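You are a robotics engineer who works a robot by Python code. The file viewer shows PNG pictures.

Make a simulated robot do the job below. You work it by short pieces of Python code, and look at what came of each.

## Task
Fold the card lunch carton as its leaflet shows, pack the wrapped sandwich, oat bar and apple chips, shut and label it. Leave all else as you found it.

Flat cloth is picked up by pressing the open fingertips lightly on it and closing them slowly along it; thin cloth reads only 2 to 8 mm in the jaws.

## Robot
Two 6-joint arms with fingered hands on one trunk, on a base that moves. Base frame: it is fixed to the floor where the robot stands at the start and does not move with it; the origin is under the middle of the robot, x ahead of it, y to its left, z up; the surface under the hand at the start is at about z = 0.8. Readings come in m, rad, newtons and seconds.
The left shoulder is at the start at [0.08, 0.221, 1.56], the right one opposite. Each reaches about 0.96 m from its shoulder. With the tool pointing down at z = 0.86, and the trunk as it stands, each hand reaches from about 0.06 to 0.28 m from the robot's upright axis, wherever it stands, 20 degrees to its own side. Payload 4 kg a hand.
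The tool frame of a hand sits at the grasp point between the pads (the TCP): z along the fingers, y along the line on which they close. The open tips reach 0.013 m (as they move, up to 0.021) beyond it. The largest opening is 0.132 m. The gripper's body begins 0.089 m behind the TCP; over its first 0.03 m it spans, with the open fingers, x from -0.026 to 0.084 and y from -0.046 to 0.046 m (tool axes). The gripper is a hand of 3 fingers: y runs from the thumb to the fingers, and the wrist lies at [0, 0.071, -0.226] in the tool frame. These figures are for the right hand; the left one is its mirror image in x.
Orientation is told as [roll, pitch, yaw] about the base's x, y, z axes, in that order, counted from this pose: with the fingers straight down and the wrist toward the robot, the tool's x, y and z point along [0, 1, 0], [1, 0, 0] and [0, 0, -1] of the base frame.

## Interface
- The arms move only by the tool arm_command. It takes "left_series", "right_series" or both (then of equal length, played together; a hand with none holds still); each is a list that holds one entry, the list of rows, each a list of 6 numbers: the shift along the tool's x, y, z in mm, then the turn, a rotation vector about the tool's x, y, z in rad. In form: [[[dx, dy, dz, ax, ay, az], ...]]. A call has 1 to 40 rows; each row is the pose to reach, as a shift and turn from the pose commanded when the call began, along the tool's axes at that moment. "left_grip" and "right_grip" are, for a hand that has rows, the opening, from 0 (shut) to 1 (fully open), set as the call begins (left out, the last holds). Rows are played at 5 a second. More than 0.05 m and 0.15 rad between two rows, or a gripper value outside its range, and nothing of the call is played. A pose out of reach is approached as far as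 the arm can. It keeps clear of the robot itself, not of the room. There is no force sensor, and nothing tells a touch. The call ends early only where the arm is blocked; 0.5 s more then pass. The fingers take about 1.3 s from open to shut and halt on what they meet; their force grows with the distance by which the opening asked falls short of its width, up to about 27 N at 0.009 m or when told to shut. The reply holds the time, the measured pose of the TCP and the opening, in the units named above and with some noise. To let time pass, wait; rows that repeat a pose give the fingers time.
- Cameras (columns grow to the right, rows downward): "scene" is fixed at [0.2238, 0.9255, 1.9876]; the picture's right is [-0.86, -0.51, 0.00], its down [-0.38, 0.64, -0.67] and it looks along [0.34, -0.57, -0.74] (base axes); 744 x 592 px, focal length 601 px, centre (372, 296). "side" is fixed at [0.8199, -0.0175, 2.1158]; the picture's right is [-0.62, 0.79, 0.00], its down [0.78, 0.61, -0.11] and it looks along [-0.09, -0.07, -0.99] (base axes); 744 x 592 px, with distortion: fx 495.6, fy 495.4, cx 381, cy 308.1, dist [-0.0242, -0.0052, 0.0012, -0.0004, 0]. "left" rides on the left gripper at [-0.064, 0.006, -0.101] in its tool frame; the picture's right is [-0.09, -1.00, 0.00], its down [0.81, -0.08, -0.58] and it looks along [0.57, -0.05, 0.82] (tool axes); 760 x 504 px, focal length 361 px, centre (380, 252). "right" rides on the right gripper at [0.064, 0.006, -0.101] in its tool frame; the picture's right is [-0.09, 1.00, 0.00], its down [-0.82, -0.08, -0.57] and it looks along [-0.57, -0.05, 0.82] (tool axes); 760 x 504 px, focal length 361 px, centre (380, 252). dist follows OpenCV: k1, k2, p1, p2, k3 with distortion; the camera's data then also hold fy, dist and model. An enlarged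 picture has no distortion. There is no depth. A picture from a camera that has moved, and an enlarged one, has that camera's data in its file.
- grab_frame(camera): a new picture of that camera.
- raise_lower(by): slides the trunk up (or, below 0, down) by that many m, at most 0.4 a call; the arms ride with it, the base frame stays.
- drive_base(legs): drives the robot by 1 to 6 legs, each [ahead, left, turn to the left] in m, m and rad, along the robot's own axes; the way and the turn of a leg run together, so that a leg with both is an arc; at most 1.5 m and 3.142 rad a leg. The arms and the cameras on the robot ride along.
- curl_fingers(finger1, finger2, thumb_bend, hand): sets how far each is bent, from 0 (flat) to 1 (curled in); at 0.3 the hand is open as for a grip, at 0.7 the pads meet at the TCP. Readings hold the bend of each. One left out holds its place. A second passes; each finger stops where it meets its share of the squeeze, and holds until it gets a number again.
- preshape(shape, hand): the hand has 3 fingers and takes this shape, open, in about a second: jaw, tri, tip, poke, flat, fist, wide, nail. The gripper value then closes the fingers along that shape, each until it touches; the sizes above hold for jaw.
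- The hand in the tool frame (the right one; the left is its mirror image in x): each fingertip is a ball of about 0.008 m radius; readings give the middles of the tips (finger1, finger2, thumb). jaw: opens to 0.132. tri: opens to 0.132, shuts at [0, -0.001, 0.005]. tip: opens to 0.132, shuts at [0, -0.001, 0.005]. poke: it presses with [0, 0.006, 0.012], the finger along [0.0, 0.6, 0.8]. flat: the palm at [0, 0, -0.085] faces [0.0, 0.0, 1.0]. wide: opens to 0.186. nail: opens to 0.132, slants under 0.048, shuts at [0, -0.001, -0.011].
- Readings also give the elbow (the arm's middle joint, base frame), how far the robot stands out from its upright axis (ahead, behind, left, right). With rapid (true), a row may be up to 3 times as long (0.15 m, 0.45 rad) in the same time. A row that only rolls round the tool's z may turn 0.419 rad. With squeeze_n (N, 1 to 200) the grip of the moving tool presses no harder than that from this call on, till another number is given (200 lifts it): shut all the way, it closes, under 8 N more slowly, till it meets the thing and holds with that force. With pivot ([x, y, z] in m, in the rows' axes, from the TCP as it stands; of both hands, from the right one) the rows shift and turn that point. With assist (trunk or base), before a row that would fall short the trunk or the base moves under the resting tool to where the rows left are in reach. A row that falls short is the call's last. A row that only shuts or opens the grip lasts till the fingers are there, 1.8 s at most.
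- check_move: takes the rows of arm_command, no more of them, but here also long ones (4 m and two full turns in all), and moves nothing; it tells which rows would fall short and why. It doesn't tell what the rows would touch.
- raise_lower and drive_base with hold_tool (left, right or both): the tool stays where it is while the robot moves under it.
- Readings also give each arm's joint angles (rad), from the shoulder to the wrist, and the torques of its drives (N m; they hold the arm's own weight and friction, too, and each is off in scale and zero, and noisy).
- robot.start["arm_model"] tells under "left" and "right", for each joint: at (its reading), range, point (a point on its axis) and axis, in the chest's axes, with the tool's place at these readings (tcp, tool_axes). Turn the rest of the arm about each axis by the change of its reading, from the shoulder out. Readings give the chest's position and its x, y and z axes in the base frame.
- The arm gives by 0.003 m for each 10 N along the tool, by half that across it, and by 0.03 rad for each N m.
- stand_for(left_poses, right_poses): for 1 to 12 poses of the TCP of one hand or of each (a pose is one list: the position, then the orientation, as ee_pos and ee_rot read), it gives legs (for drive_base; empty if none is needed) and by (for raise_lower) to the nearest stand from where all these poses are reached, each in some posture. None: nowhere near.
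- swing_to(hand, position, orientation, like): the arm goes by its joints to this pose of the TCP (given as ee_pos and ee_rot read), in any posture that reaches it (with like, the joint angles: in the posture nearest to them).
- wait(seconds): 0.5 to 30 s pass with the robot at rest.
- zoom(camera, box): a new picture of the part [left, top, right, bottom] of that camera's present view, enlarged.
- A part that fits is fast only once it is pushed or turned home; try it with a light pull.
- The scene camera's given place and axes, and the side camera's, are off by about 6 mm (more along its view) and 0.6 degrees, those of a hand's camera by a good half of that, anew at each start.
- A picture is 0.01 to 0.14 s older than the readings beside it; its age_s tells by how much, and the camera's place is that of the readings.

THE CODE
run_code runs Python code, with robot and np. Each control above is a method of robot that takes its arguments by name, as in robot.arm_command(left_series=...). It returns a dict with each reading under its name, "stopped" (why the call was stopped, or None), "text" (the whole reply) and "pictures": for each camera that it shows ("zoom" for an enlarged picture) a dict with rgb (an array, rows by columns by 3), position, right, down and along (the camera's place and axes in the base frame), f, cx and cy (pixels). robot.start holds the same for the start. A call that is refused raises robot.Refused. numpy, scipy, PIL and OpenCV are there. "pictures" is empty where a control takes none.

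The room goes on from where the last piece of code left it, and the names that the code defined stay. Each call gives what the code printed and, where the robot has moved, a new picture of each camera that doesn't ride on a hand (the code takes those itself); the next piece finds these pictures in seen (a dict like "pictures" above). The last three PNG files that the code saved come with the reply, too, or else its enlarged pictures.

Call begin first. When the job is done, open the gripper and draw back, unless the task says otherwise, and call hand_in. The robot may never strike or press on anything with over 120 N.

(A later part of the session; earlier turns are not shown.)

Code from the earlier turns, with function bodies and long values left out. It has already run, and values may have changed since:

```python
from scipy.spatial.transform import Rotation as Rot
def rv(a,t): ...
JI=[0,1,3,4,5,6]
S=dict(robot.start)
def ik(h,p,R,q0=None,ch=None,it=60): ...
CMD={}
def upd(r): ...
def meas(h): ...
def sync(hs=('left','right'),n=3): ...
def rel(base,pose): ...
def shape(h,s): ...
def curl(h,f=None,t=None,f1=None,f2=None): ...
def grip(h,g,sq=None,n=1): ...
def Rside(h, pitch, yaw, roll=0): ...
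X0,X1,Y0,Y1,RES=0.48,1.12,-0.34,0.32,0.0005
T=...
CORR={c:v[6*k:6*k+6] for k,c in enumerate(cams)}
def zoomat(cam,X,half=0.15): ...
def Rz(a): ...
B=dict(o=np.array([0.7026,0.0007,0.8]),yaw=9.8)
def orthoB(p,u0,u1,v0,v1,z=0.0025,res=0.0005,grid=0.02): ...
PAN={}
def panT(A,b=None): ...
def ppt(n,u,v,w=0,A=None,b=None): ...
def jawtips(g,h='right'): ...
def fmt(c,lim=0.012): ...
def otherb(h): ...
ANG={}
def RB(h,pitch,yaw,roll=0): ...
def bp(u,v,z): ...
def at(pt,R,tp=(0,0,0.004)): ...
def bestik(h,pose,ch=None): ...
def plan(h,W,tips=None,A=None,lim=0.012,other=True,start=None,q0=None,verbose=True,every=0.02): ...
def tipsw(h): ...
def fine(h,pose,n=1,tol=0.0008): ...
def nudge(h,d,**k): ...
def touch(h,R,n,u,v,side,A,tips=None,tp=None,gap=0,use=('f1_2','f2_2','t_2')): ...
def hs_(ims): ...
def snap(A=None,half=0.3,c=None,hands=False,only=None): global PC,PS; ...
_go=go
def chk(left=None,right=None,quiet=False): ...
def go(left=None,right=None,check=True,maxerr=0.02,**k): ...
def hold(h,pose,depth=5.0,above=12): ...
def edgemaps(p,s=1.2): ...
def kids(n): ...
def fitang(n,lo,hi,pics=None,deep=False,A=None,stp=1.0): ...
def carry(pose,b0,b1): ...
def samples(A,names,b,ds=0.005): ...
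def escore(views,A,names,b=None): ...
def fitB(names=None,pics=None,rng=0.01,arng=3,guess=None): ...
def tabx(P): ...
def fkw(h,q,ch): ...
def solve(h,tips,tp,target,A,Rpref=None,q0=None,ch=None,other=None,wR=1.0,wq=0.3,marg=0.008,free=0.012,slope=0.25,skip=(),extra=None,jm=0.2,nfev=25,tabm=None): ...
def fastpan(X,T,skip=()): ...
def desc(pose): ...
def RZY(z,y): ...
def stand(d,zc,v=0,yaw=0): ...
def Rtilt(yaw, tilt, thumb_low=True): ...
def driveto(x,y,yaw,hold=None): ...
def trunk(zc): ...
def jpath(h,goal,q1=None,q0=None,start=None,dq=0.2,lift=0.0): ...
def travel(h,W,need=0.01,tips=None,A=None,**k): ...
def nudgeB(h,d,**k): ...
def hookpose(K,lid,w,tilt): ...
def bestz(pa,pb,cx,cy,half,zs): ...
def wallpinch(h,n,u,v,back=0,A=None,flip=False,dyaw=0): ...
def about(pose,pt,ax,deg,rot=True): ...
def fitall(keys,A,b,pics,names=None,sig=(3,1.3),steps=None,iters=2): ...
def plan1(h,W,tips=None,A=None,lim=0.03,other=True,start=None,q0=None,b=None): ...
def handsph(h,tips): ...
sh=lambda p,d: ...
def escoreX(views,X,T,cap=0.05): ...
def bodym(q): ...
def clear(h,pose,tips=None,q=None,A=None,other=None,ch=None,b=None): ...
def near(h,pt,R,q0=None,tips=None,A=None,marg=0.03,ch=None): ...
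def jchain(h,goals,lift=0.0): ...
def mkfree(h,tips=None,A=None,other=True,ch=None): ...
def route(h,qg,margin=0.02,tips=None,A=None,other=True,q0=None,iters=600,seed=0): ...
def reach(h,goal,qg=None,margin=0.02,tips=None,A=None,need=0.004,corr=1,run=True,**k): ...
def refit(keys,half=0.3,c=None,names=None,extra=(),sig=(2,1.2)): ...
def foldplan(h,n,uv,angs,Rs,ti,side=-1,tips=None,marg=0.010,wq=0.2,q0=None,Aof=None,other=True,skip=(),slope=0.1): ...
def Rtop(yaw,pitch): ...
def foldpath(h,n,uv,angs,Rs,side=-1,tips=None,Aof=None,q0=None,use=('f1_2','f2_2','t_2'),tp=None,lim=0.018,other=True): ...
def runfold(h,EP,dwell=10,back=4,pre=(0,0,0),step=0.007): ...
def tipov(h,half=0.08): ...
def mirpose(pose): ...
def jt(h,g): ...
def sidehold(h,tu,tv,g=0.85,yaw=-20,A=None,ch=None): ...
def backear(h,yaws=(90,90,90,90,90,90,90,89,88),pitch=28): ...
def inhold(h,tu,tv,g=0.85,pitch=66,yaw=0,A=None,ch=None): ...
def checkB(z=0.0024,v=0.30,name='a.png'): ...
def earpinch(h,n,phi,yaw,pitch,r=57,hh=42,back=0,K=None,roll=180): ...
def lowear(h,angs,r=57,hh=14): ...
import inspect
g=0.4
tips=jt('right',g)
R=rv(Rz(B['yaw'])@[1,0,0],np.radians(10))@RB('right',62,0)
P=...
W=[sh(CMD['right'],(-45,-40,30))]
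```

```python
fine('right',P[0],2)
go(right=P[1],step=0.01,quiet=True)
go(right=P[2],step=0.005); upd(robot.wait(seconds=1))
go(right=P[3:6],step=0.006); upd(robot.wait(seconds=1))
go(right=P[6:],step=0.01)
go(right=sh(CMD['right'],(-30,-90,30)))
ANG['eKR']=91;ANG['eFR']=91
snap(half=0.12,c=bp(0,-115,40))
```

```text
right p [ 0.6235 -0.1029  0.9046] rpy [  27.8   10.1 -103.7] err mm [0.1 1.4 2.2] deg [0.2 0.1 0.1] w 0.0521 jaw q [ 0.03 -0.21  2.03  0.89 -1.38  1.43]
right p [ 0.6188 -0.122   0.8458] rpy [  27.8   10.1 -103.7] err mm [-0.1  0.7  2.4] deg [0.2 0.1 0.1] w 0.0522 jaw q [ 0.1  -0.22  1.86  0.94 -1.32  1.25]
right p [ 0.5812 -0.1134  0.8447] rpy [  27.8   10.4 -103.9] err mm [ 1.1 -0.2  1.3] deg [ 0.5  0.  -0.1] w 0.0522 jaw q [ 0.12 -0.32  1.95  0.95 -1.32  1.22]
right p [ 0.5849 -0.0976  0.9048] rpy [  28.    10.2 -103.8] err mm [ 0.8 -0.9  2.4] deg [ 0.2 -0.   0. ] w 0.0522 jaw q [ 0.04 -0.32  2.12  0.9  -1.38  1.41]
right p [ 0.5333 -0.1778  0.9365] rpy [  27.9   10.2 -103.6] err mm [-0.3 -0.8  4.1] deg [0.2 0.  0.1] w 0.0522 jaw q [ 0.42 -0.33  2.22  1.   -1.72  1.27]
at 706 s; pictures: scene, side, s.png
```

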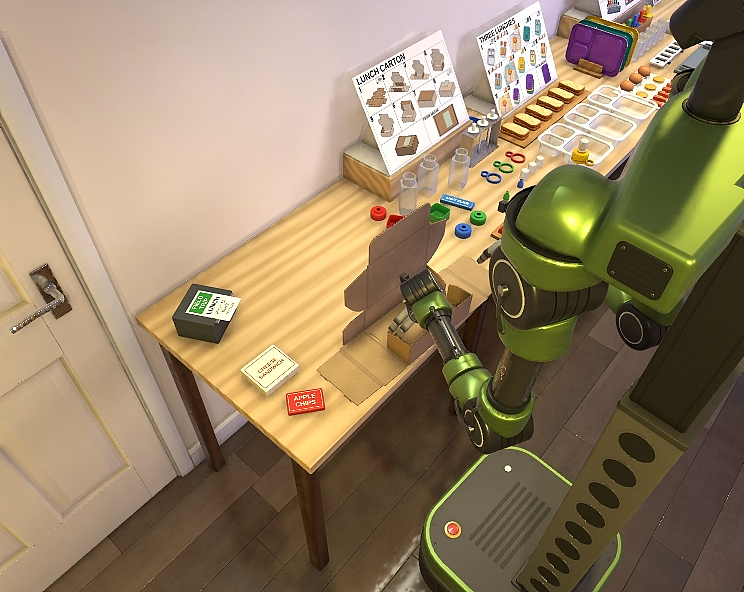

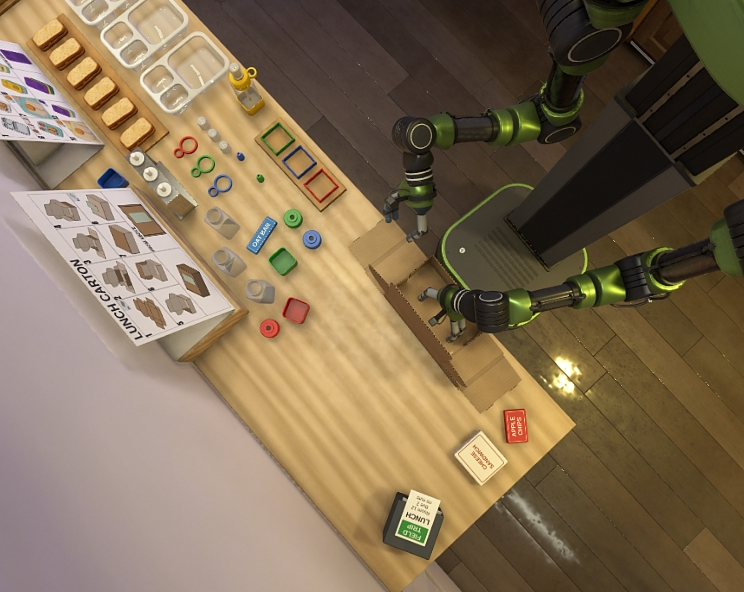

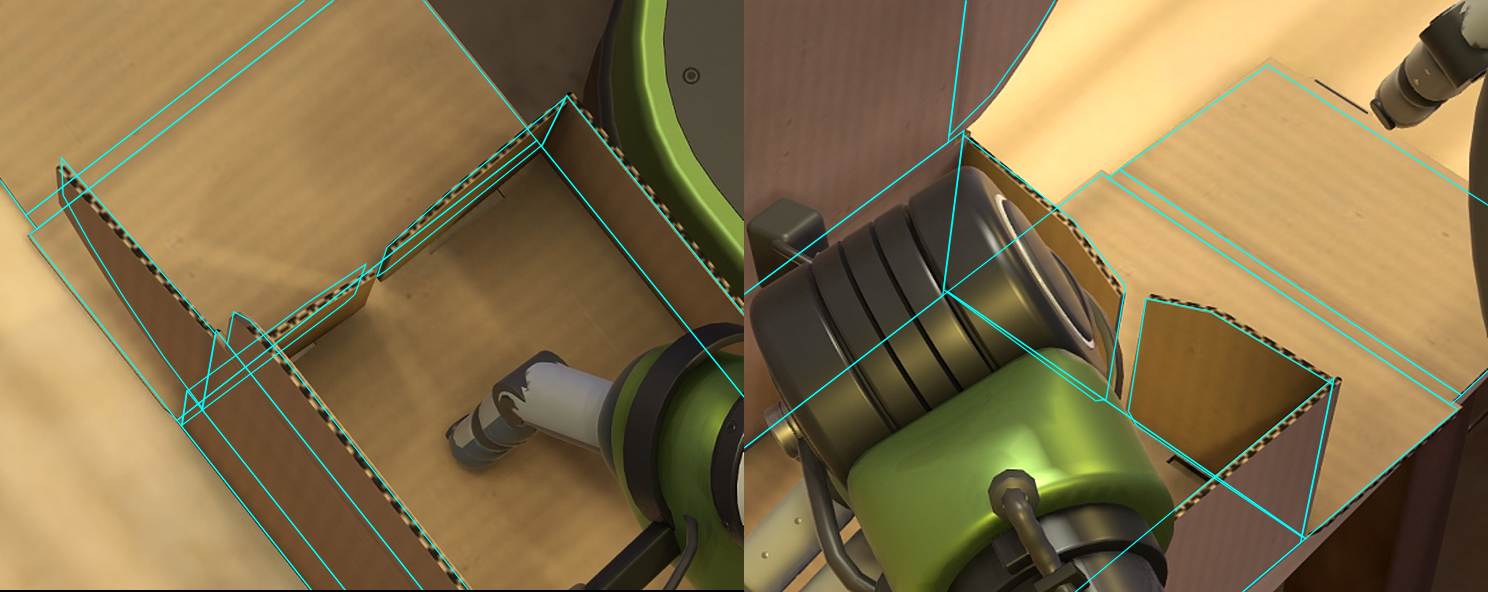

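```python
ANG['eKR']=94;ANG['eFR']=90
nudge('left',[0,0,14],quiet=True); sync('left',1)
W=[sh(CMD['left'],(-5,-8,100)), sh(CMD['left'],(-40,150,130))]
plan1('left',W)
go(left=W)
grip('right',0.85)
HI,qHI=inhold('right',2,52,0.85,72,0)
snap()
```

```text
l e0 m0.27 dq0.04 [ 0.  -0.2  2.3  0.7 -1.7  1.7] base:17(f2_2) table:20(f2_2) lid:21(cam) tuck:23(cam) eFL:27(f2_2)
left p [0.6339 0.1873 0.9537] rpy [-17.9  -1.8  75.9] err mm [-0.4 -0.  -1. ] deg [-0.1 -0.1 -0. ] w 0.1118 jaw q [ 0.01 -0.2   2.28  0.69 -1.74  1.67]
right grip 0.85 [[0.0126, 0.0633, 0.0059], [-0.0119, 0.0631, 0.006], [-0.0003, -0.065, 0.0054]] [0.36, 0.36, 0.36] 0.1133 None
right hold e0 m0.82 [[14.0, -77.0, 18.0], [-9.0, -77.0, 10.0], [2.0, 52.0, 10.0]] [-0.4 -0.1  1.7  0.5 -1.2  1.8] base:-1(t_2) table:2(t_2) lid:19(cam) eKR:22(f1_1) eFR:27(f2_1)
at 712 s; pictures: scene, side, s.png
```

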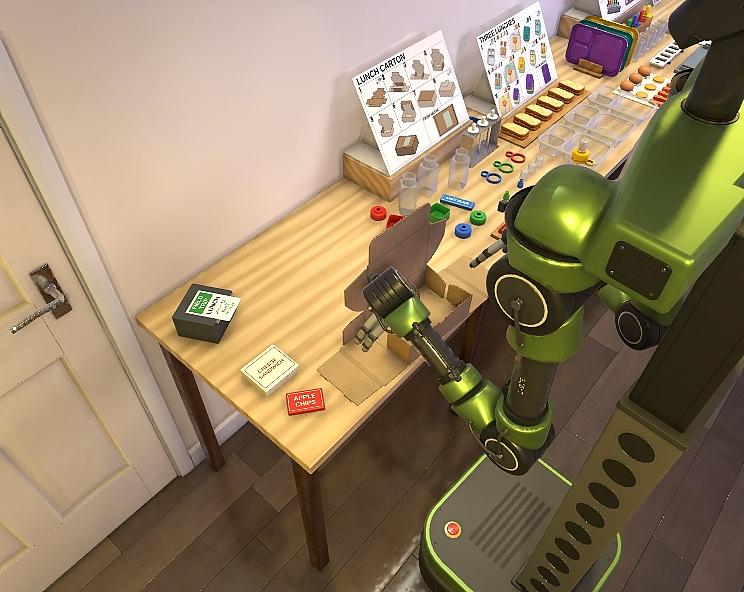

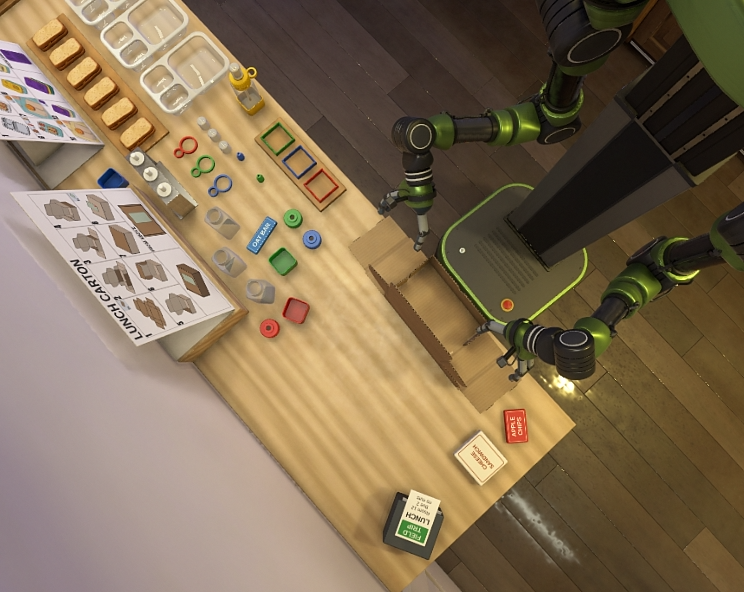

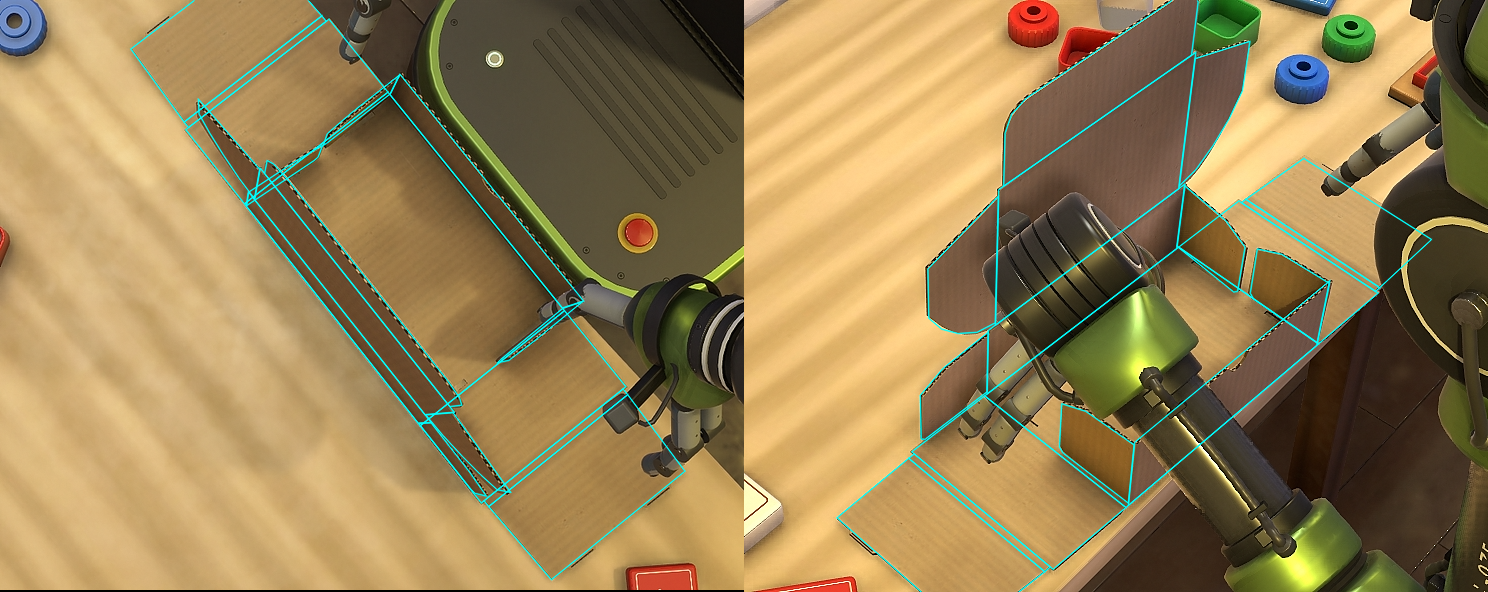

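```python
go(left=sh(CMD['left'],(0,70,0)),quiet=True)
grip('left',0,15)
up=sh(HI,(-5,0,100))
reach('right',up)
plan1('right',[sh(HI,(0,0,12))])
hold('right',HI,depth=7)
ANG['eKL']=0
EP=lowear('left',[-10,0,10,20,32,45,60,80,100,110,116])
```

```text
left grip 0 [[-0.0114, 0.0046, 0.0056], [0.0114, 0.0051, 0.0047], [-0.0003, -0.005, 0.0044]] [0.71, 0.71, 0.7] 0.0 None
r e0 m0.32 dq0.06 [-0.4 -0.1  2.   0.5 -1.4  1.9] tuck:22(cam) lid:23(cam) eFR:25(f2_2) body:26(elbow) wR:29(cam)
right p [0.6261 0.006  0.9164] rpy [  17.9   -1.8 -103.9] err mm [-1.4 -0.5 -0. ] deg [ 0.2 -0.2 -0.1] w 0.1133 jaw q [-0.42 -0.08  2.04  0.49 -1.42  1.94]
r e0 m0.57 dq0.04 [-0.4 -0.1  1.8  0.5 -1.2  1.8] base:10(t_2) table:13(t_2) lid:19(cam) tuck:21(cam) eKR:24(f1_1) eFR:29(f2_1)
right p [0.6319 0.0054 0.8293] rpy [  18.1   -2.1 -104.1] err mm [-0.5  0.1  0.9] deg [-0.1 -0.3 -0.3] w 0.1133 jaw q [-0.42 -0.1   1.8   0.52 -1.19  1.81]
cmd z 9.4 meas 17.5 tips [[13.7, -74.5, 17.8], [-10.3, -75.6, 10.2], [1.5, 52.6, 11.8]] tq [ 0.08  0.2   0.17 -0.53 -0.73  0.18]
-10 e0 m0.40 p[107 167  17] z[-0.32 -0.63 -0.7 ] y[-0.   -0.74  0.67] [ 0.1  0.6  0.7 -0.  -1.6 -1.8] eKL:0(f1_2) table:4(f2_2) SL:16(f1_2) | rest 6(f1_1)
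0 e0 m0.37 p[ 98 171  17] z[-0.32 -0.63 -0.7 ] y[-0.   -0.74  0.67] [ 0.1  0.6  0.8 -0.  -1.6 -1.9] eKL:-0(f1_2) table:4(f2_2) SL:11(f1_2) | rest 6(f1_1)
10 e0 m0.35 p[ 88 174  17] z[-0.31 -0.64 -0.71] y[-0.   -0.74  0.67] [ 0.1  0.5  0.9 -0.  -1.7 -1.9] eKL:-0(f1_2) table:4(f2_2) SL:7(t_2) pL:15(t_2) iL:16(t_2) | rest 5(f1_1)
20 e0 m0.32 p[ 78 175  16] z[-0.3  -0.64 -0.71] y[-0.   -0.74  0.67] [ 0.1  0.5  1.  -0.  -1.7 -1.9] eKL:-0(f1_2) SL:3(t_2) table:4(f2_2) pL:8(t_2) iL:9(t_2) | rest 4(f1_1)
32 e0 m0.31 p[ 66 173  16] z[-0.26 -0.68 -0.69] y[-0.   -0.71  0.7 ] [ 0.1  0.4  1.1  0.  -1.7 -1.8] eKL:-0(f1_2) SL:2(f2_2) table:4(f2_2) pL:5(t_2) iL:5(t_1) | rest 4(f1_1)
45 e0 m0.31 p[ 52 168  16] z[-0.21 -0.71 -0.67] y[-0.   -0.68  0.73] [ 0.1  0.3  1.2  0.1 -1.7 -1.8] eKL:0(f1_2) SL:2(t_2) pL:4(t_1) iL:4(t_0) table:4(t_2) | rest 3(f1_1)
60 e0 m0.32 p[ 39 158  21] z[-0.13 -0.76 -0.64] y[ 0.   -0.64  0.77] [ 0.1  0.2  1.3  0.2 -1.7 -1.8] eKL:0(f1_2) iL:6(t_0) SL:7(t_2) pL:7(t_1) table:9(t_0) | rest 3(f1_1)
80 e0 m0.35 p[ 28 140  28] z[-0.05 -0.81 -0.59] y[ 0.   -0.59  0.81] [ 0.1  0.2  1.4  0.2 -1.7 -1.7] eKL:-0(f1_2) pL:10(t_0) SL:10(t_0) iL:10(t_0) table:12(t_0) | rest 4(f1_1)
100 e0 m0.39 p[ 24 123  28] z[-0.   -0.81 -0.59] y[ 0.   -0.59  0.81] [ 0.1  0.1  1.5  0.2 -1.6 -1.7] eKL:-0(f2_2) eFL:8(f1_2) SL:10(t_0) table:12(t_0) base:15(t_2) pL:15(t_0) | rest 5(f2_1)
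110 e0 m0.41 p[ 24 115  28] z[ 0.02 -0.81 -0.59] y[ 0.   -0.59  0.81] [ 0.1  0.1  1.5  0.2 -1.6 -1.6] eKL:0(f2_2) eFL:6(f1_1) SL:10(t_0) table:12(t_0) base:14(t_2) | rest 5(f2_1)
116 e0 m0.42 p[ 24 111  28] z[ 0.04 -0.81 -0.59] y[ 0.   -0.59  0.81] [ 0.1  0.1  1.5  0.2 -1.6 -1.6] eKL:0(f2_2) eFL:6(f1_1) SL:10(t_0) table:12(t_0) base:14(t_2) | rest 4(f2_1)
at 727 s; pictures: scene, side
```

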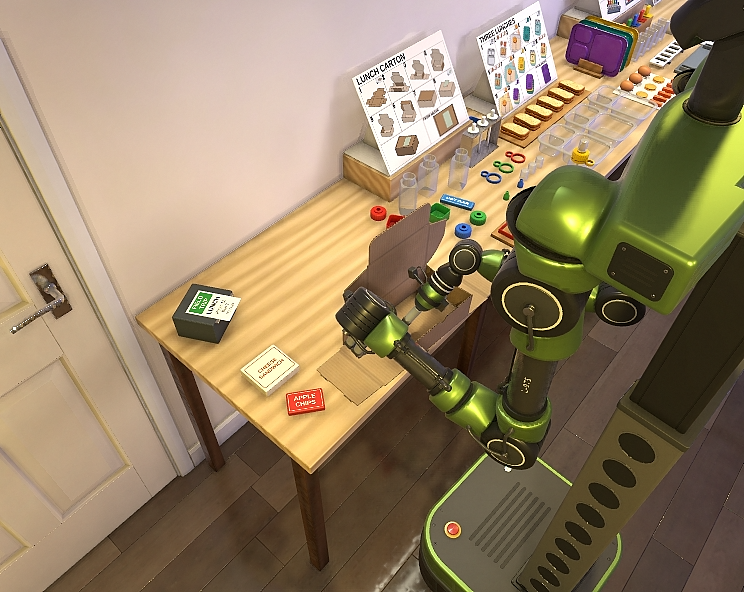

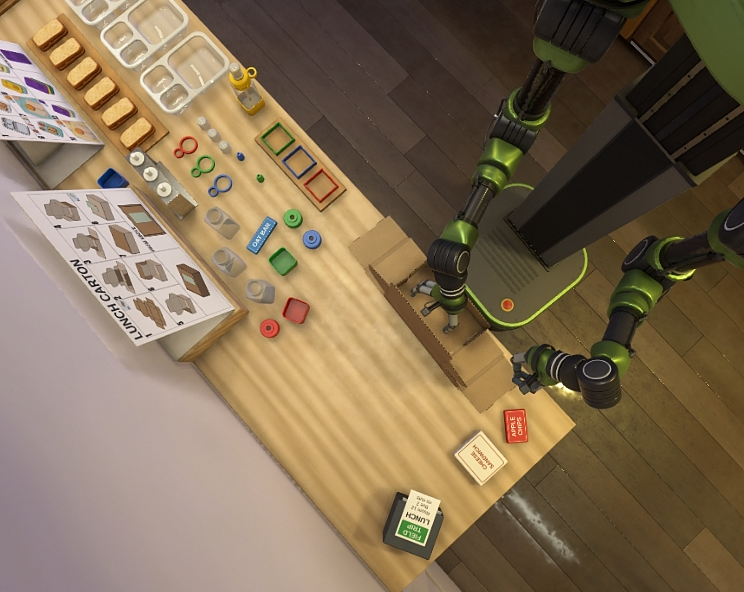

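```python
pre=sh(EP[0][0],(8,12,14))
reach('left',pre,EP[0][2])
go(left=sh(EP[0][0],(0,0,3)),quiet=True); fine('left',EP[0][0],2)
snap(half=0.2,c=bp(60,130,40))
```

```text
l e0 m0.14 dq0.06 [ 0.1  0.6  0.7 -0.  -1.6 -1.9] eKL:17(f1_2) table:18(f2_2)
[('left hand would fall short', 'row 20 (row 20: joint 6 at its end (1 is at the shoulder); short by 0.007 m and 1.658 rad; another posture of the arm reaches the last pose; with assist the robot looks for a place from which the rows are in reach)')]
Traceback (most recent call last):
  File "code103", line 3, in <module>
    reach('left',pre,EP[0][2])
    ~~~~~^^^^^^^^^^^^^^^^^^^^^
  File "code26", line 13, in go
    if check and not chk(left,right): raise RuntimeError('would fall short')
                                      ^^^^^^^^^^^^^^^^^^^^^^^^^^^^^^^^^^^^^^
RuntimeError: would fall short
at 727 s; pictures: scene, side
```

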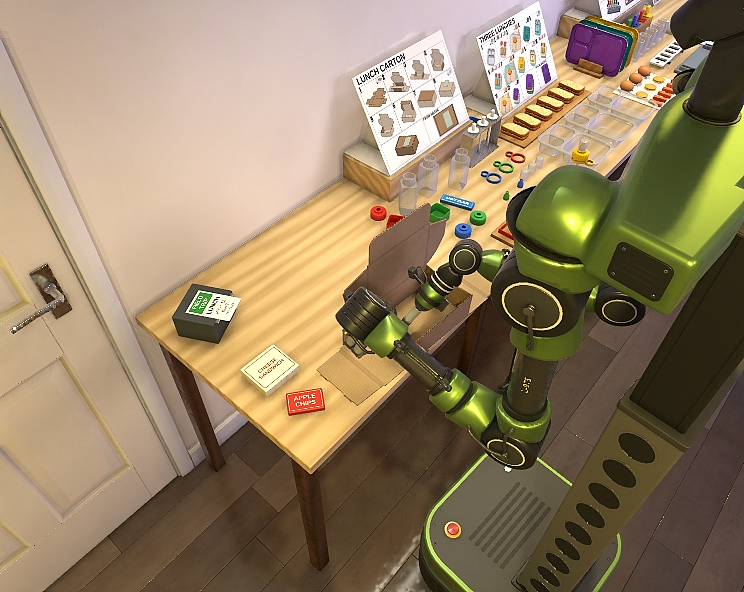

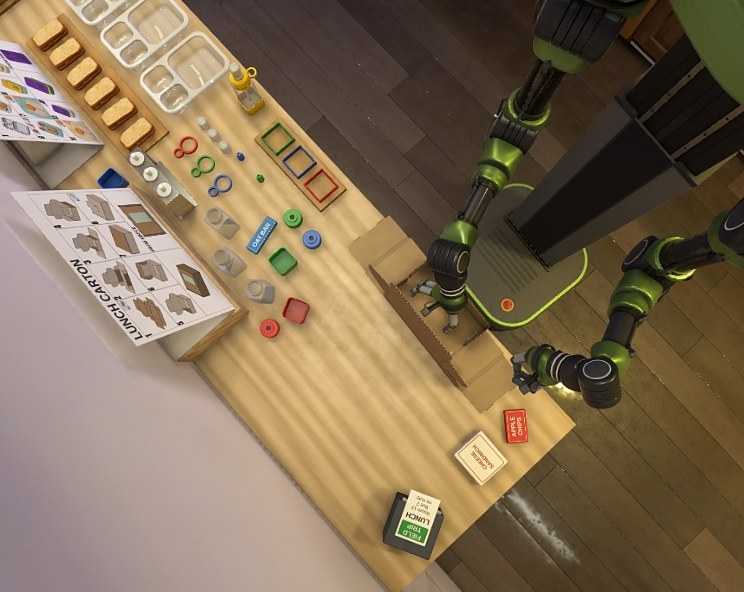

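```python
print(S['left_joint angles'],JI)
R0=CMD['left'][1]
for a in (100,-100):
    mid=(bp(0,290,130),R0@Rot.from_euler('z',np.radians(a)).as_matrix())
    q,e,m=ik('left',*mid,np.array(S['left_joint angles'])); print(a,np.round(q[JI],2),e,m)
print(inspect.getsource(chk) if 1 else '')
```

```text
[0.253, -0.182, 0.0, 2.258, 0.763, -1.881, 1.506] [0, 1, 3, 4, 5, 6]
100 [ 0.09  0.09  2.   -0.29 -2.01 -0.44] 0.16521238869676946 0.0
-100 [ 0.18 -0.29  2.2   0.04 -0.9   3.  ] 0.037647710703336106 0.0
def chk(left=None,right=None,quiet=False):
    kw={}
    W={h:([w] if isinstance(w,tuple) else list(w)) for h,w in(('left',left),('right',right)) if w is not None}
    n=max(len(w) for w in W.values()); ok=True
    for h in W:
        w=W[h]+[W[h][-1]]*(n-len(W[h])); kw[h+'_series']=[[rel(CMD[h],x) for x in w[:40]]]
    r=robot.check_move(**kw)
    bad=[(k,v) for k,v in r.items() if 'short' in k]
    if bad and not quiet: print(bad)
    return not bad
at 727 s; pictures: none, as the robot has not moved
```

```python
W=reach('left',pre,EP[0][2],run=False)
print(type(W),len(W))
q=np.array(S['left_joint angles'])
for w in W:
    q,e,m=ik('left',*w,q); print(desc(w),np.round(q[JI],2),round(e,4),round(m,2), np.round(rel(CMD['left'],w),2))
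```

```text
l e0 m0.14 dq0.06 [ 0.1  0.6  0.7 -0.  -1.6 -1.9] eKL:17(f1_2) table:18(f2_2)
<class 'list'> 20
p[ 41 282 199] z[ 0.53  0.17 -0.83] y[-0.05  0.98  0.17] [ 0.27 -0.05  2.21  0.66 -1.76  1.35] 0.0 0.25 [-9.020e+01  4.885e+01 -1.626e+01 -1.500e-01 -2.500e-01  1.000e-02]
p[110 332 263] z[ 0.69  0.31 -0.65] y[-0.13  0.94  0.32] [ 0.29  0.07  2.18  0.55 -1.65  1.21] 0.0 0.36 [-1.7443e+02  1.0155e+02 -5.3830e+01 -3.2000e-01 -4.7000e-01  4.0000e-02]
p[132 333 252] z[ 0.73  0.3  -0.61] y[-0.02  0.91  0.42] [ 0.28  0.1   2.1   0.52 -1.64  1.03] 0.0 0.36 [-1.9306e+02  1.0262e+02 -3.7060e+01 -3.6000e-01 -5.1000e-01  1.9000e-01]
p[154 331 242] z[ 0.77  0.27 -0.58] y[0.08 0.85 0.52] [ 0.27  0.14  2.02  0.49 -1.64  0.86] 0.0 0.36 [-210.4   100.63  -20.2    -0.38   -0.54    0.35]
p[174 327 230] z[ 0.81  0.23 -0.55] y[0.19 0.78 0.6 ] [ 0.25  0.17  1.94  0.46 -1.64  0.69] 0.0 0.37 [-226.05   95.7    -3.18   -0.4    -0.57    0.52]
p[192 319 218] z[ 0.83  0.17 -0.53] y[0.28 0.69 0.67] [ 0.24  0.2   1.86  0.43 -1.64  0.52] 0.0 0.37 [-239.58   88.01   14.04   -0.4    -0.6     0.68]
p[208 309 204] z[ 0.85  0.09 -0.52] y[0.38 0.58 0.73] [ 0.23  0.23  1.78  0.4  -1.64  0.35] 0.0 0.37 [-250.59   77.87   31.41   -0.4    -0.62    0.85]
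p[221 298 190] z[ 0.86  0.01 -0.51] y[0.45 0.45 0.77] [ 0.22  0.26  1.7   0.37 -1.64  0.18] 0.0 0.37 [-258.68   65.63   48.82   -0.38   -0.65    1.02]
p[231 284 174] z[ 0.85 -0.08 -0.52] y[0.52 0.32 0.79] [ 0.21  0.3   1.61  0.34 -1.64  0.01] 0.0 0.37 [-263.54   51.73   66.09   -0.35   -0.68    1.19]
p[237 270 158] z[ 0.82 -0.18 -0.54] y[0.56 0.18 0.81] [ 0.19  0.33  1.53  0.3  -1.64 -0.16] 0.0 0.37 [-264.91   36.67   82.98   -0.31   -0.71    1.36]
p[240 254 141] z[ 0.78 -0.28 -0.56] y[0.59 0.03 0.81] [ 0.18  0.36  1.45  0.27 -1.63 -0.33] 0.0 0.37 [-2.6264e+02  2.0990e+01  9.9200e+01 -2.6000e-01 -7.3000e-01  1.5300e+00]
p[239 239 125] z[ 0.72 -0.37 -0.59] y[ 0.6  -0.11  0.8 ] [ 0.17  0.39  1.37  0.24 -1.63 -0.5 ] 0.0 0.37 [-2.5667e+02  5.2800e+00  1.1443e+02 -1.9000e-01 -7.7000e-01  1.7000e+00]
p[234 225 108] z[ 0.64 -0.46 -0.62] y[ 0.58 -0.25  0.78] [ 0.16  0.42  1.29  0.21 -1.63 -0.67] 0.0 0.37 [-2.4710e+02 -9.8800e+00  1.2831e+02 -1.1000e-01 -8.0000e-01  1.8600e+00]
p[225 211  92] z[ 0.53 -0.54 -0.65] y[ 0.54 -0.38  0.75] [ 0.14  0.45  1.21  0.18 -1.63 -0.84] 0.0 0.38 [-2.3412e+02 -2.3920e+01  1.4050e+02 -1.0000e-02 -8.4000e-01  2.0200e+00]
p[213 199  77] z[ 0.42 -0.6  -0.68] y[ 0.48 -0.49  0.73] [ 0.13  0.49  1.13  0.15 -1.63 -1.01] 0.0 0.38 [-2.1809e+02 -3.6300e+01  1.5067e+02  1.0000e-01 -8.8000e-01  2.1700e+00]
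p[197 190  63] z[ 0.28 -0.65 -0.71] y[ 0.4  -0.59  0.7 ] [ 0.12  0.52  1.05  0.12 -1.63 -1.18] 0.0 0.38 [-199.45  -46.52  158.54    0.23   -0.93    2.32]
p[179 183  52] z[ 0.14 -0.68 -0.72] y[ 0.31 -0.66  0.68] [ 0.11  0.55  0.97  0.08 -1.63 -1.35] 0.0 0.38 [-178.77  -54.17  163.88    0.38   -0.98    2.45]
p[159 178  42] z[-0.01 -0.69 -0.73] y[ 0.21 -0.71  0.67] [ 0.1   0.58  0.89  0.05 -1.63 -1.52] 0.0 0.38 [-156.7   -58.93  166.56    0.54   -1.04    2.57]
p[137 177  35] z[-0.17 -0.67 -0.72] y[ 0.11 -0.74  0.66] [ 0.08  0.61  0.81  0.02 -1.63 -1.69] 0.0 0.38 [-133.97  -60.59  166.51    0.72   -1.1     2.68]
p[115 179  31] z[-0.32 -0.63 -0.7 ] y[-0.   -0.74  0.67] [ 0.07  0.64  0.73 -0.01 -1.63 -1.86] 0.0 0.38 [-111.3   -59.04  163.79   -0.91    1.18   -2.77]
at 727 s; pictures: none, as the robot has not moved
```

```python
_go1=go
def go(left=None,right=None,**k):
    W={h:([w] if isinstance(w,tuple) else list(w)) for h,w in(('left',left),('right',right)) if w is not None}
    n=max(len(w) for w in W.values())
    if len(W)==2 and len(W['left'])!=len(W['right']): return _go1(left=left,right=right,**k)
    i=0
    while i<n:
        j=i+1
        while j<n and j-i<38 and all(Rot.from_matrix(W[h][j][1]@CMD[h][1].T).magnitude()<2.5 for h in W): j+=1
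        kk=dict(k)
        if j<n: kk['quiet']=True
        r=_go1(**{h:W[h][i:j] for h in W},**kk); i=j
    return r
reach('left',pre,EP[0][2])
go(left=sh(EP[0][0],(0,0,3)),quiet=True); fine('left',EP[0][0],2)
snap(half=0.2,c=bp(60,130,40))
```

```text
l e0 m0.14 dq0.06 [ 0.1  0.6  0.7 -0.  -1.6 -1.9] eKL:17(f1_2) table:18(f2_2)
left p [0.787  0.1629 0.8315] rpy [ 38.5  -9.6 176.9] err mm [-1.9 -1.1  0.6] deg [ 0.5 -0.2  0.2] w 0.0 jaw q [ 0.18  0.18  1.4   0.59 -1.01 -3.01]
[('left hand would fall short', 'row 1 (row 1: joint 6 at its end (1 is at the shoulder); short by 0.009 m and 0.017 rad; another posture of the arm reaches the last pose; with assist the robot looks for a place from which the rows are in reach)')]
Traceback (most recent call last):
  File "code106", line 16, in <module>
    go(left=sh(EP[0][0],(0,0,3)),quiet=True); fine('left',EP[0][0],2)
    ~~^^^^^^^^^^^^^^^^^^^^^^^^^^^^^^^^^^^^^^
  File "code106", line 13, in go
    r=_go1(**{h:W[h][i:j] for h in W},**kk); i=j
  File "code26", line 13, in go
    if check and not chk(left,right): raise RuntimeError('would fall short')
                                      ^^^^^^^^^^^^^^^^^^^^^^^^^^^^^^^^^^^^^^
RuntimeError: would fall short
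at 743 s; pictures: scene, side
```

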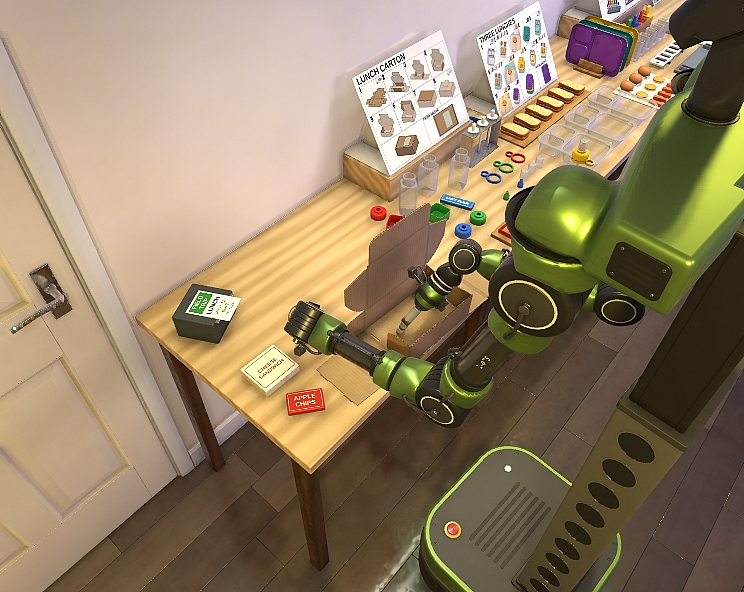

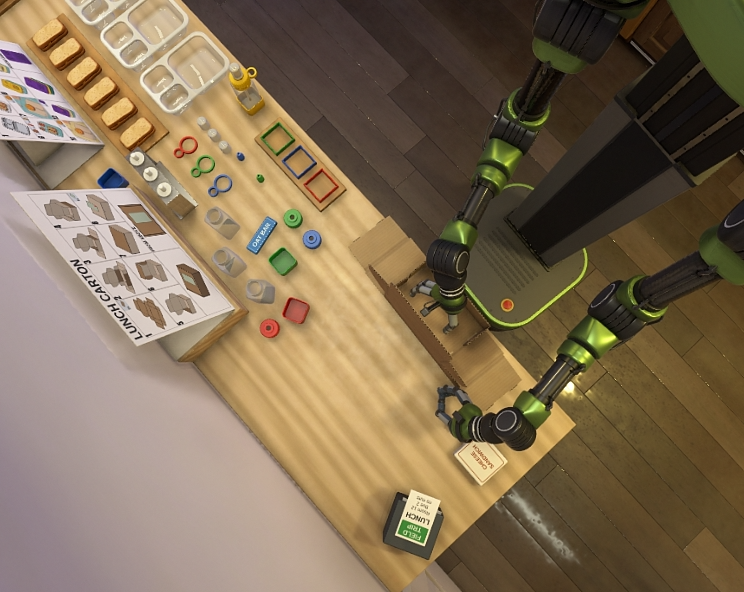

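```python
print(desc(CMD['left']),desc(meas('left')),desc(pre),sep='\n')
print(S['left_joint angles'],S['chest position'],S['robot x, y, heading'])
print(fkw('left',np.array(S['left_joint angles'])) if 1 else '')
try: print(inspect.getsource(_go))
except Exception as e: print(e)
snap(hands=True,half=0.25,c=bp(60,170,40))
```

```text
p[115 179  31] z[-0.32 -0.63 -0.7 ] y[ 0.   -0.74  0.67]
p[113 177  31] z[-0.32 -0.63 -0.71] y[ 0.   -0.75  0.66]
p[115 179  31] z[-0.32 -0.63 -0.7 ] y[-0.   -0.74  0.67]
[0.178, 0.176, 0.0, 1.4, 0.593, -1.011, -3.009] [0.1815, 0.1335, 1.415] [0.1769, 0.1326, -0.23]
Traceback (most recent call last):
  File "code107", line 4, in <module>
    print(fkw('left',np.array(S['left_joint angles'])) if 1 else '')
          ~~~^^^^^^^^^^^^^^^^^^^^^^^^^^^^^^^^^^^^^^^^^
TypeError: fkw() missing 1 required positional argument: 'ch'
at 743 s; pictures: none, as the robot has not moved
```

```python
R0=np.array([[0,1,0],[1,0,0],[0,0,-1.]])
import types
def usedglobals():
    names=set()
    def walk(c):
        names.update(c.co_names)
        for k in c.co_consts:
            if isinstance(k,types.CodeType): walk(k)
    for k,v in list(globals().items()):
        if isinstance(v,types.FunctionType) and v.__globals__ is globals(): walk(v.__code__)
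    return sorted(n for n in names if n in globals() and not callable(globals()[n]) and not isinstance(globals()[n],types.ModuleType))
print(usedglobals())
keep=CMD['right']
sync('left',2)
print(desc(meas('left')),desc(meas('right')),desc(CMD['right']),sep='\n')
snap(hands=True,half=0.3,c=bp(60,200,40))
```

```text
['ANG', 'B', 'CMD', 'CORR', 'JI', 'MOD', 'OBJ', 'PAN', 'PC', 'PS', 'R0', 'RES', 'S', 'SEEDS', 'T', 'TAB', 'TH', 'VW', 'WQ', 'X0', 'X1', 'Y0', 'Y1', '_PG', '_hs', 'angsK', 'cams', 'names', 'notch', 'obs', 'off', 'robot', 'tips', 'vax', 'x']
p[113 178  31] z[-0.02 -0.64 -0.77] y[-0.97 -0.18  0.17]
p[  1 -10  18] z[ 0.31 -0.03 -0.95] y[-0.01 -1.    0.03]
p[  1 -12   9] z[ 0.31 -0.03 -0.95] y[ 0.   -1.    0.04]
at 744 s; pictures: scene, side, s.png
```

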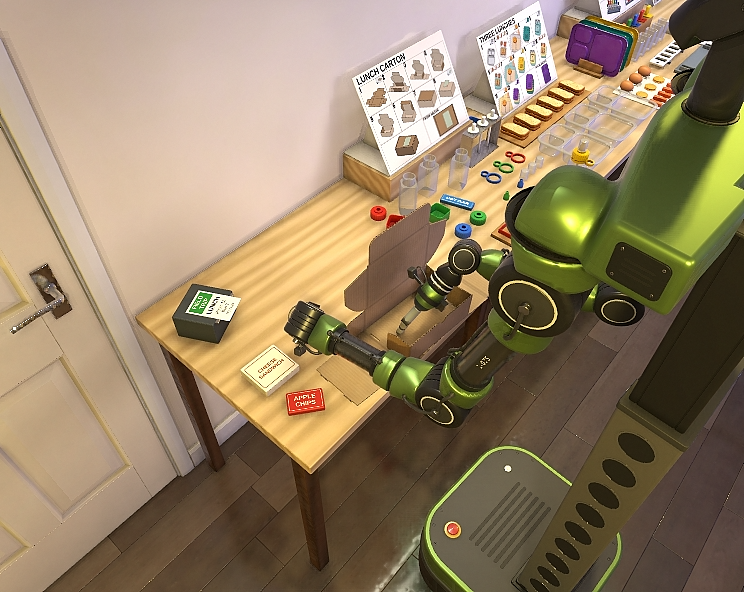

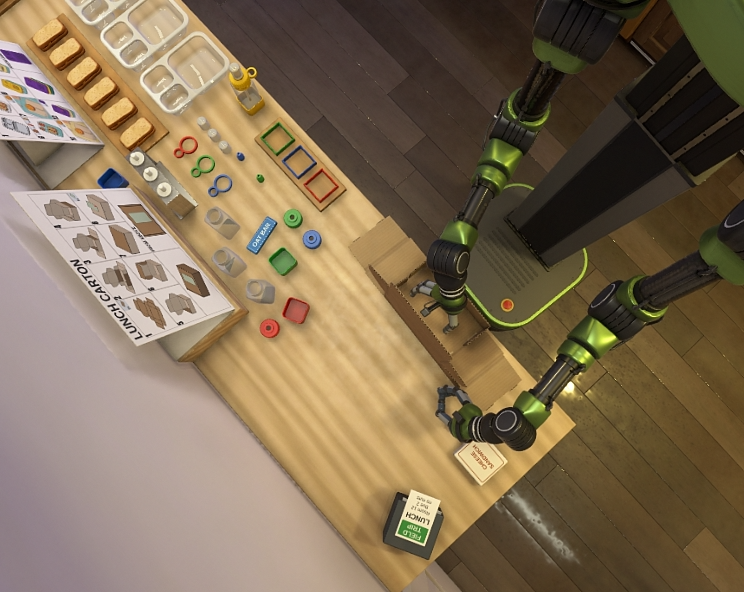

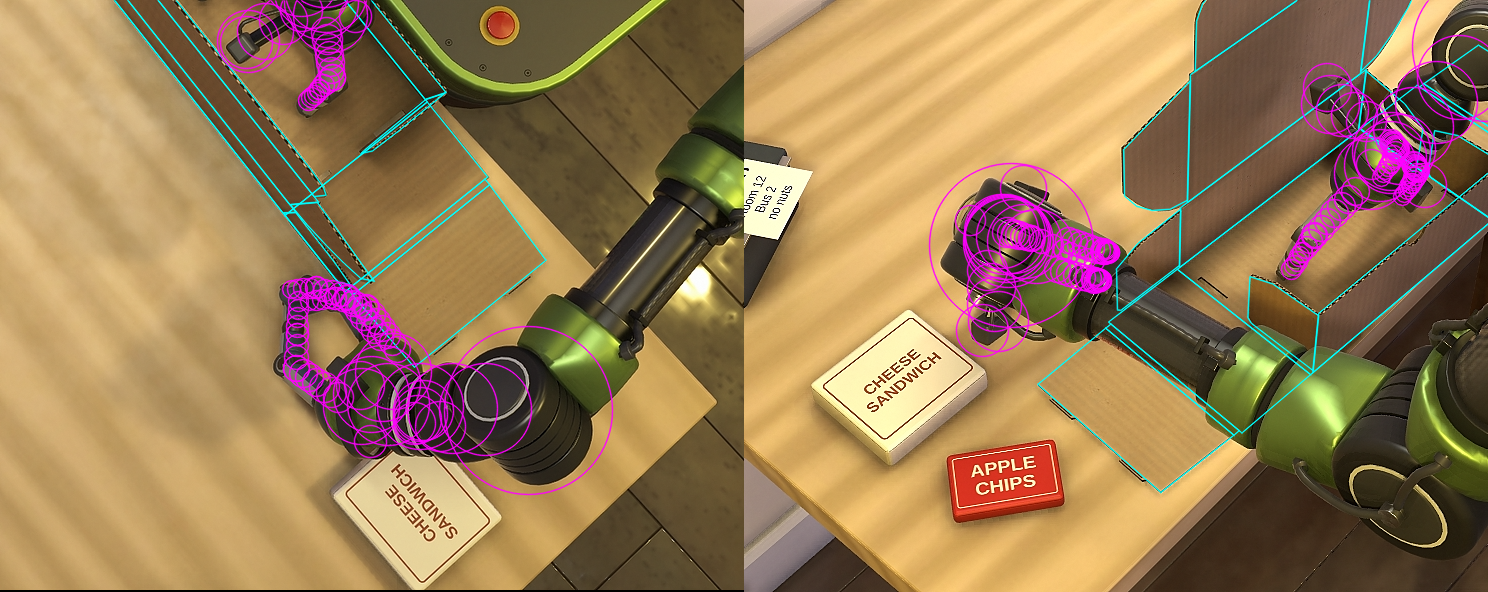

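```python
import copy
_GUARD={k:id(globals()[k]) for k in ['ANG','B','CMD','JI','MOD','OBJ','PAN','R0','SEEDS','TAB','TH','WQ','_PG','_hs','T']}
print(type(T),type(CORR),type(RES))
_go2=go
def go(*a,**k):
    bad=[n for n,v in _GUARD.items() if id(globals()[n])!=v]
    if bad: raise RuntimeError('overwritten '+str(bad))
    return _go2(*a,**k)
print(fmt(clear('left',CMD['left'],None,np.array(S['left_joint angles'])),0.04))
w=sh(CMD['left'],(35,25,20)); plan1('left',[w]); print(chk(left=w))
W=reach('left',pre,EP[0][2],run=False)
```

```text
<class 'numpy.ndarray'> <class 'dict'> <class 'float'>
eKL:3(f1_1) table:14(f1_2) SL:26(f1_2) pL:30(f1_2) sand:31(cam) iL:32(f1_2) wL:38(f2_0)
l e12 m0.00 dq0.04 [ 0.2  0.3  1.3  0.6 -1.  -3. ] eKL:14(f1_1) table:19(f1_2)
[('left hand would fall short', 'row 1 (row 1: joint 6 at its end (1 is at the shoulder); short by 0.048 m and 0.017 rad; another posture of the arm reaches the last pose; with assist the robot looks for a place from which the rows are in reach)')]
False
l e0 m0.05 dq0.06 [ 0.1  0.6  0.7 -0.  -1.6 -1.9] eKL:-1(f1_1) table:5(f1_2) SL:14(f1_2) sand:26(cam) pL:26(f1_2) iL:29(f1_2)
at 744 s; pictures: scene, side
```

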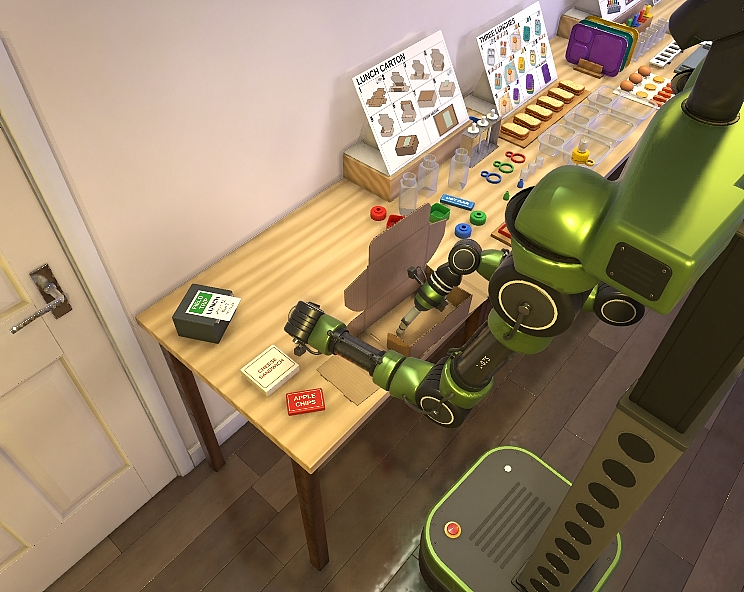

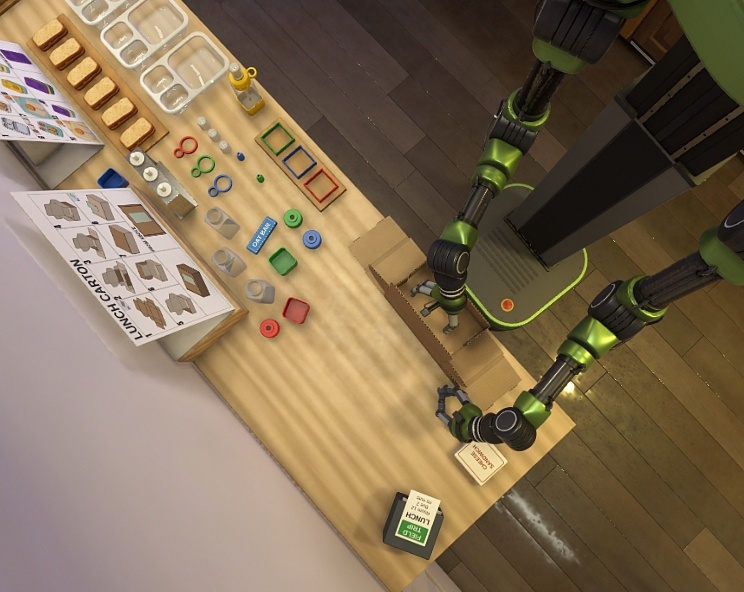

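```python
def rolled(pose,deg): return (pose[0],pose[1]@Rot.from_euler('z',np.radians(deg)).as_matrix())
for s_ in (20,-20):
    w=rolled(sh(CMD['left'],(30,8,20)),s_); print(s_); e_,c_,q_=plan1('left',[w]); print(chk(left=w))
```

```text
20
l e150 m0.00 dq0.06 [ 0.2  0.3  1.2  0.9 -1.1 -3. ] eKL:10(f2_1) table:18(f1_2)
[('left hand would fall short', 'row 1 (row 1: joint 6 at its end (1 is at the shoulder); short by 0.037 m and 0.349 rad; another posture of the arm reaches the last pose; with assist the robot looks for a place from which the rows are in reach)')]
False
-20
l e0 m0.08 dq0.09 [ 0.1  0.3  1.3  0.3 -1.1 -2.6] eKL:8(f1_1) table:18(f1_2)
True
at 744 s; pictures: scene, side
```

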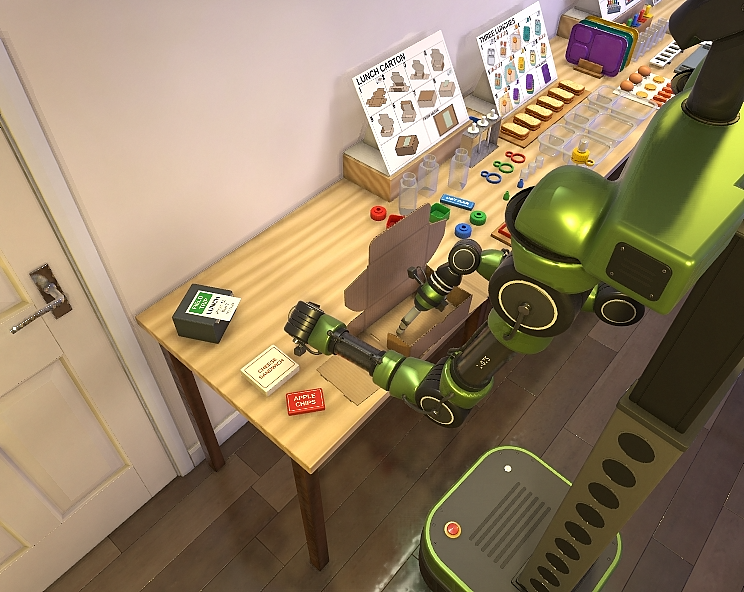

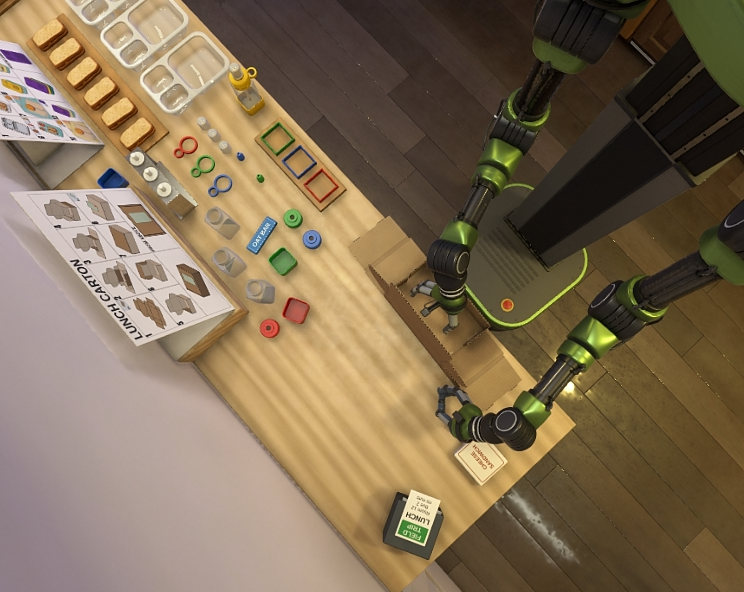

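```python
go(left=w)
W=[rolled(sh(CMD['left'],(0,0,0)),-25),pre]
e_,c_,q_=plan1('left',W)
assert e_<0.002 and c_>0.008
go(left=W)
go(left=sh(EP[0][0],(0,0,3)),quiet=True); fine('left',EP[0][0],2)
snap(half=0.2,c=bp(60,130,40),hands=True)
```

```text
left p [0.8203 0.1627 0.8484] rpy [  34.5  -21.5 -166.9] err mm [ 2.3 -0.9 -3.1] deg [-0.5 -0.2 -0.3] w 0.0 jaw q [ 0.15  0.28  1.35  0.34 -1.12 -2.58]
l e0 m0.37 dq0.11 [ 0.1  0.6  0.8 -0.  -1.6 -1.9] eKL:17(f1_2) table:18(f2_2)
left p [0.7886 0.1652 0.8303] rpy [ -18.   -42.5 -104.5] err mm [-0.3  1.2 -0.6] deg [-0.6 -0.4 -0.2] w 0.0 jaw q [ 0.07  0.6   0.81 -0.   -1.65 -1.87]
left p [0.7788 0.1539 0.817 ] rpy [ -18.9  -41.9 -103.5] err mm [ 0.5 -0.3  0.1] deg [0.1 0.1 0.2] w 0.0 jaw q [ 0.05  0.59  0.8  -0.01 -1.64 -1.84]
at 751 s; pictures: scene, side, s.png
```

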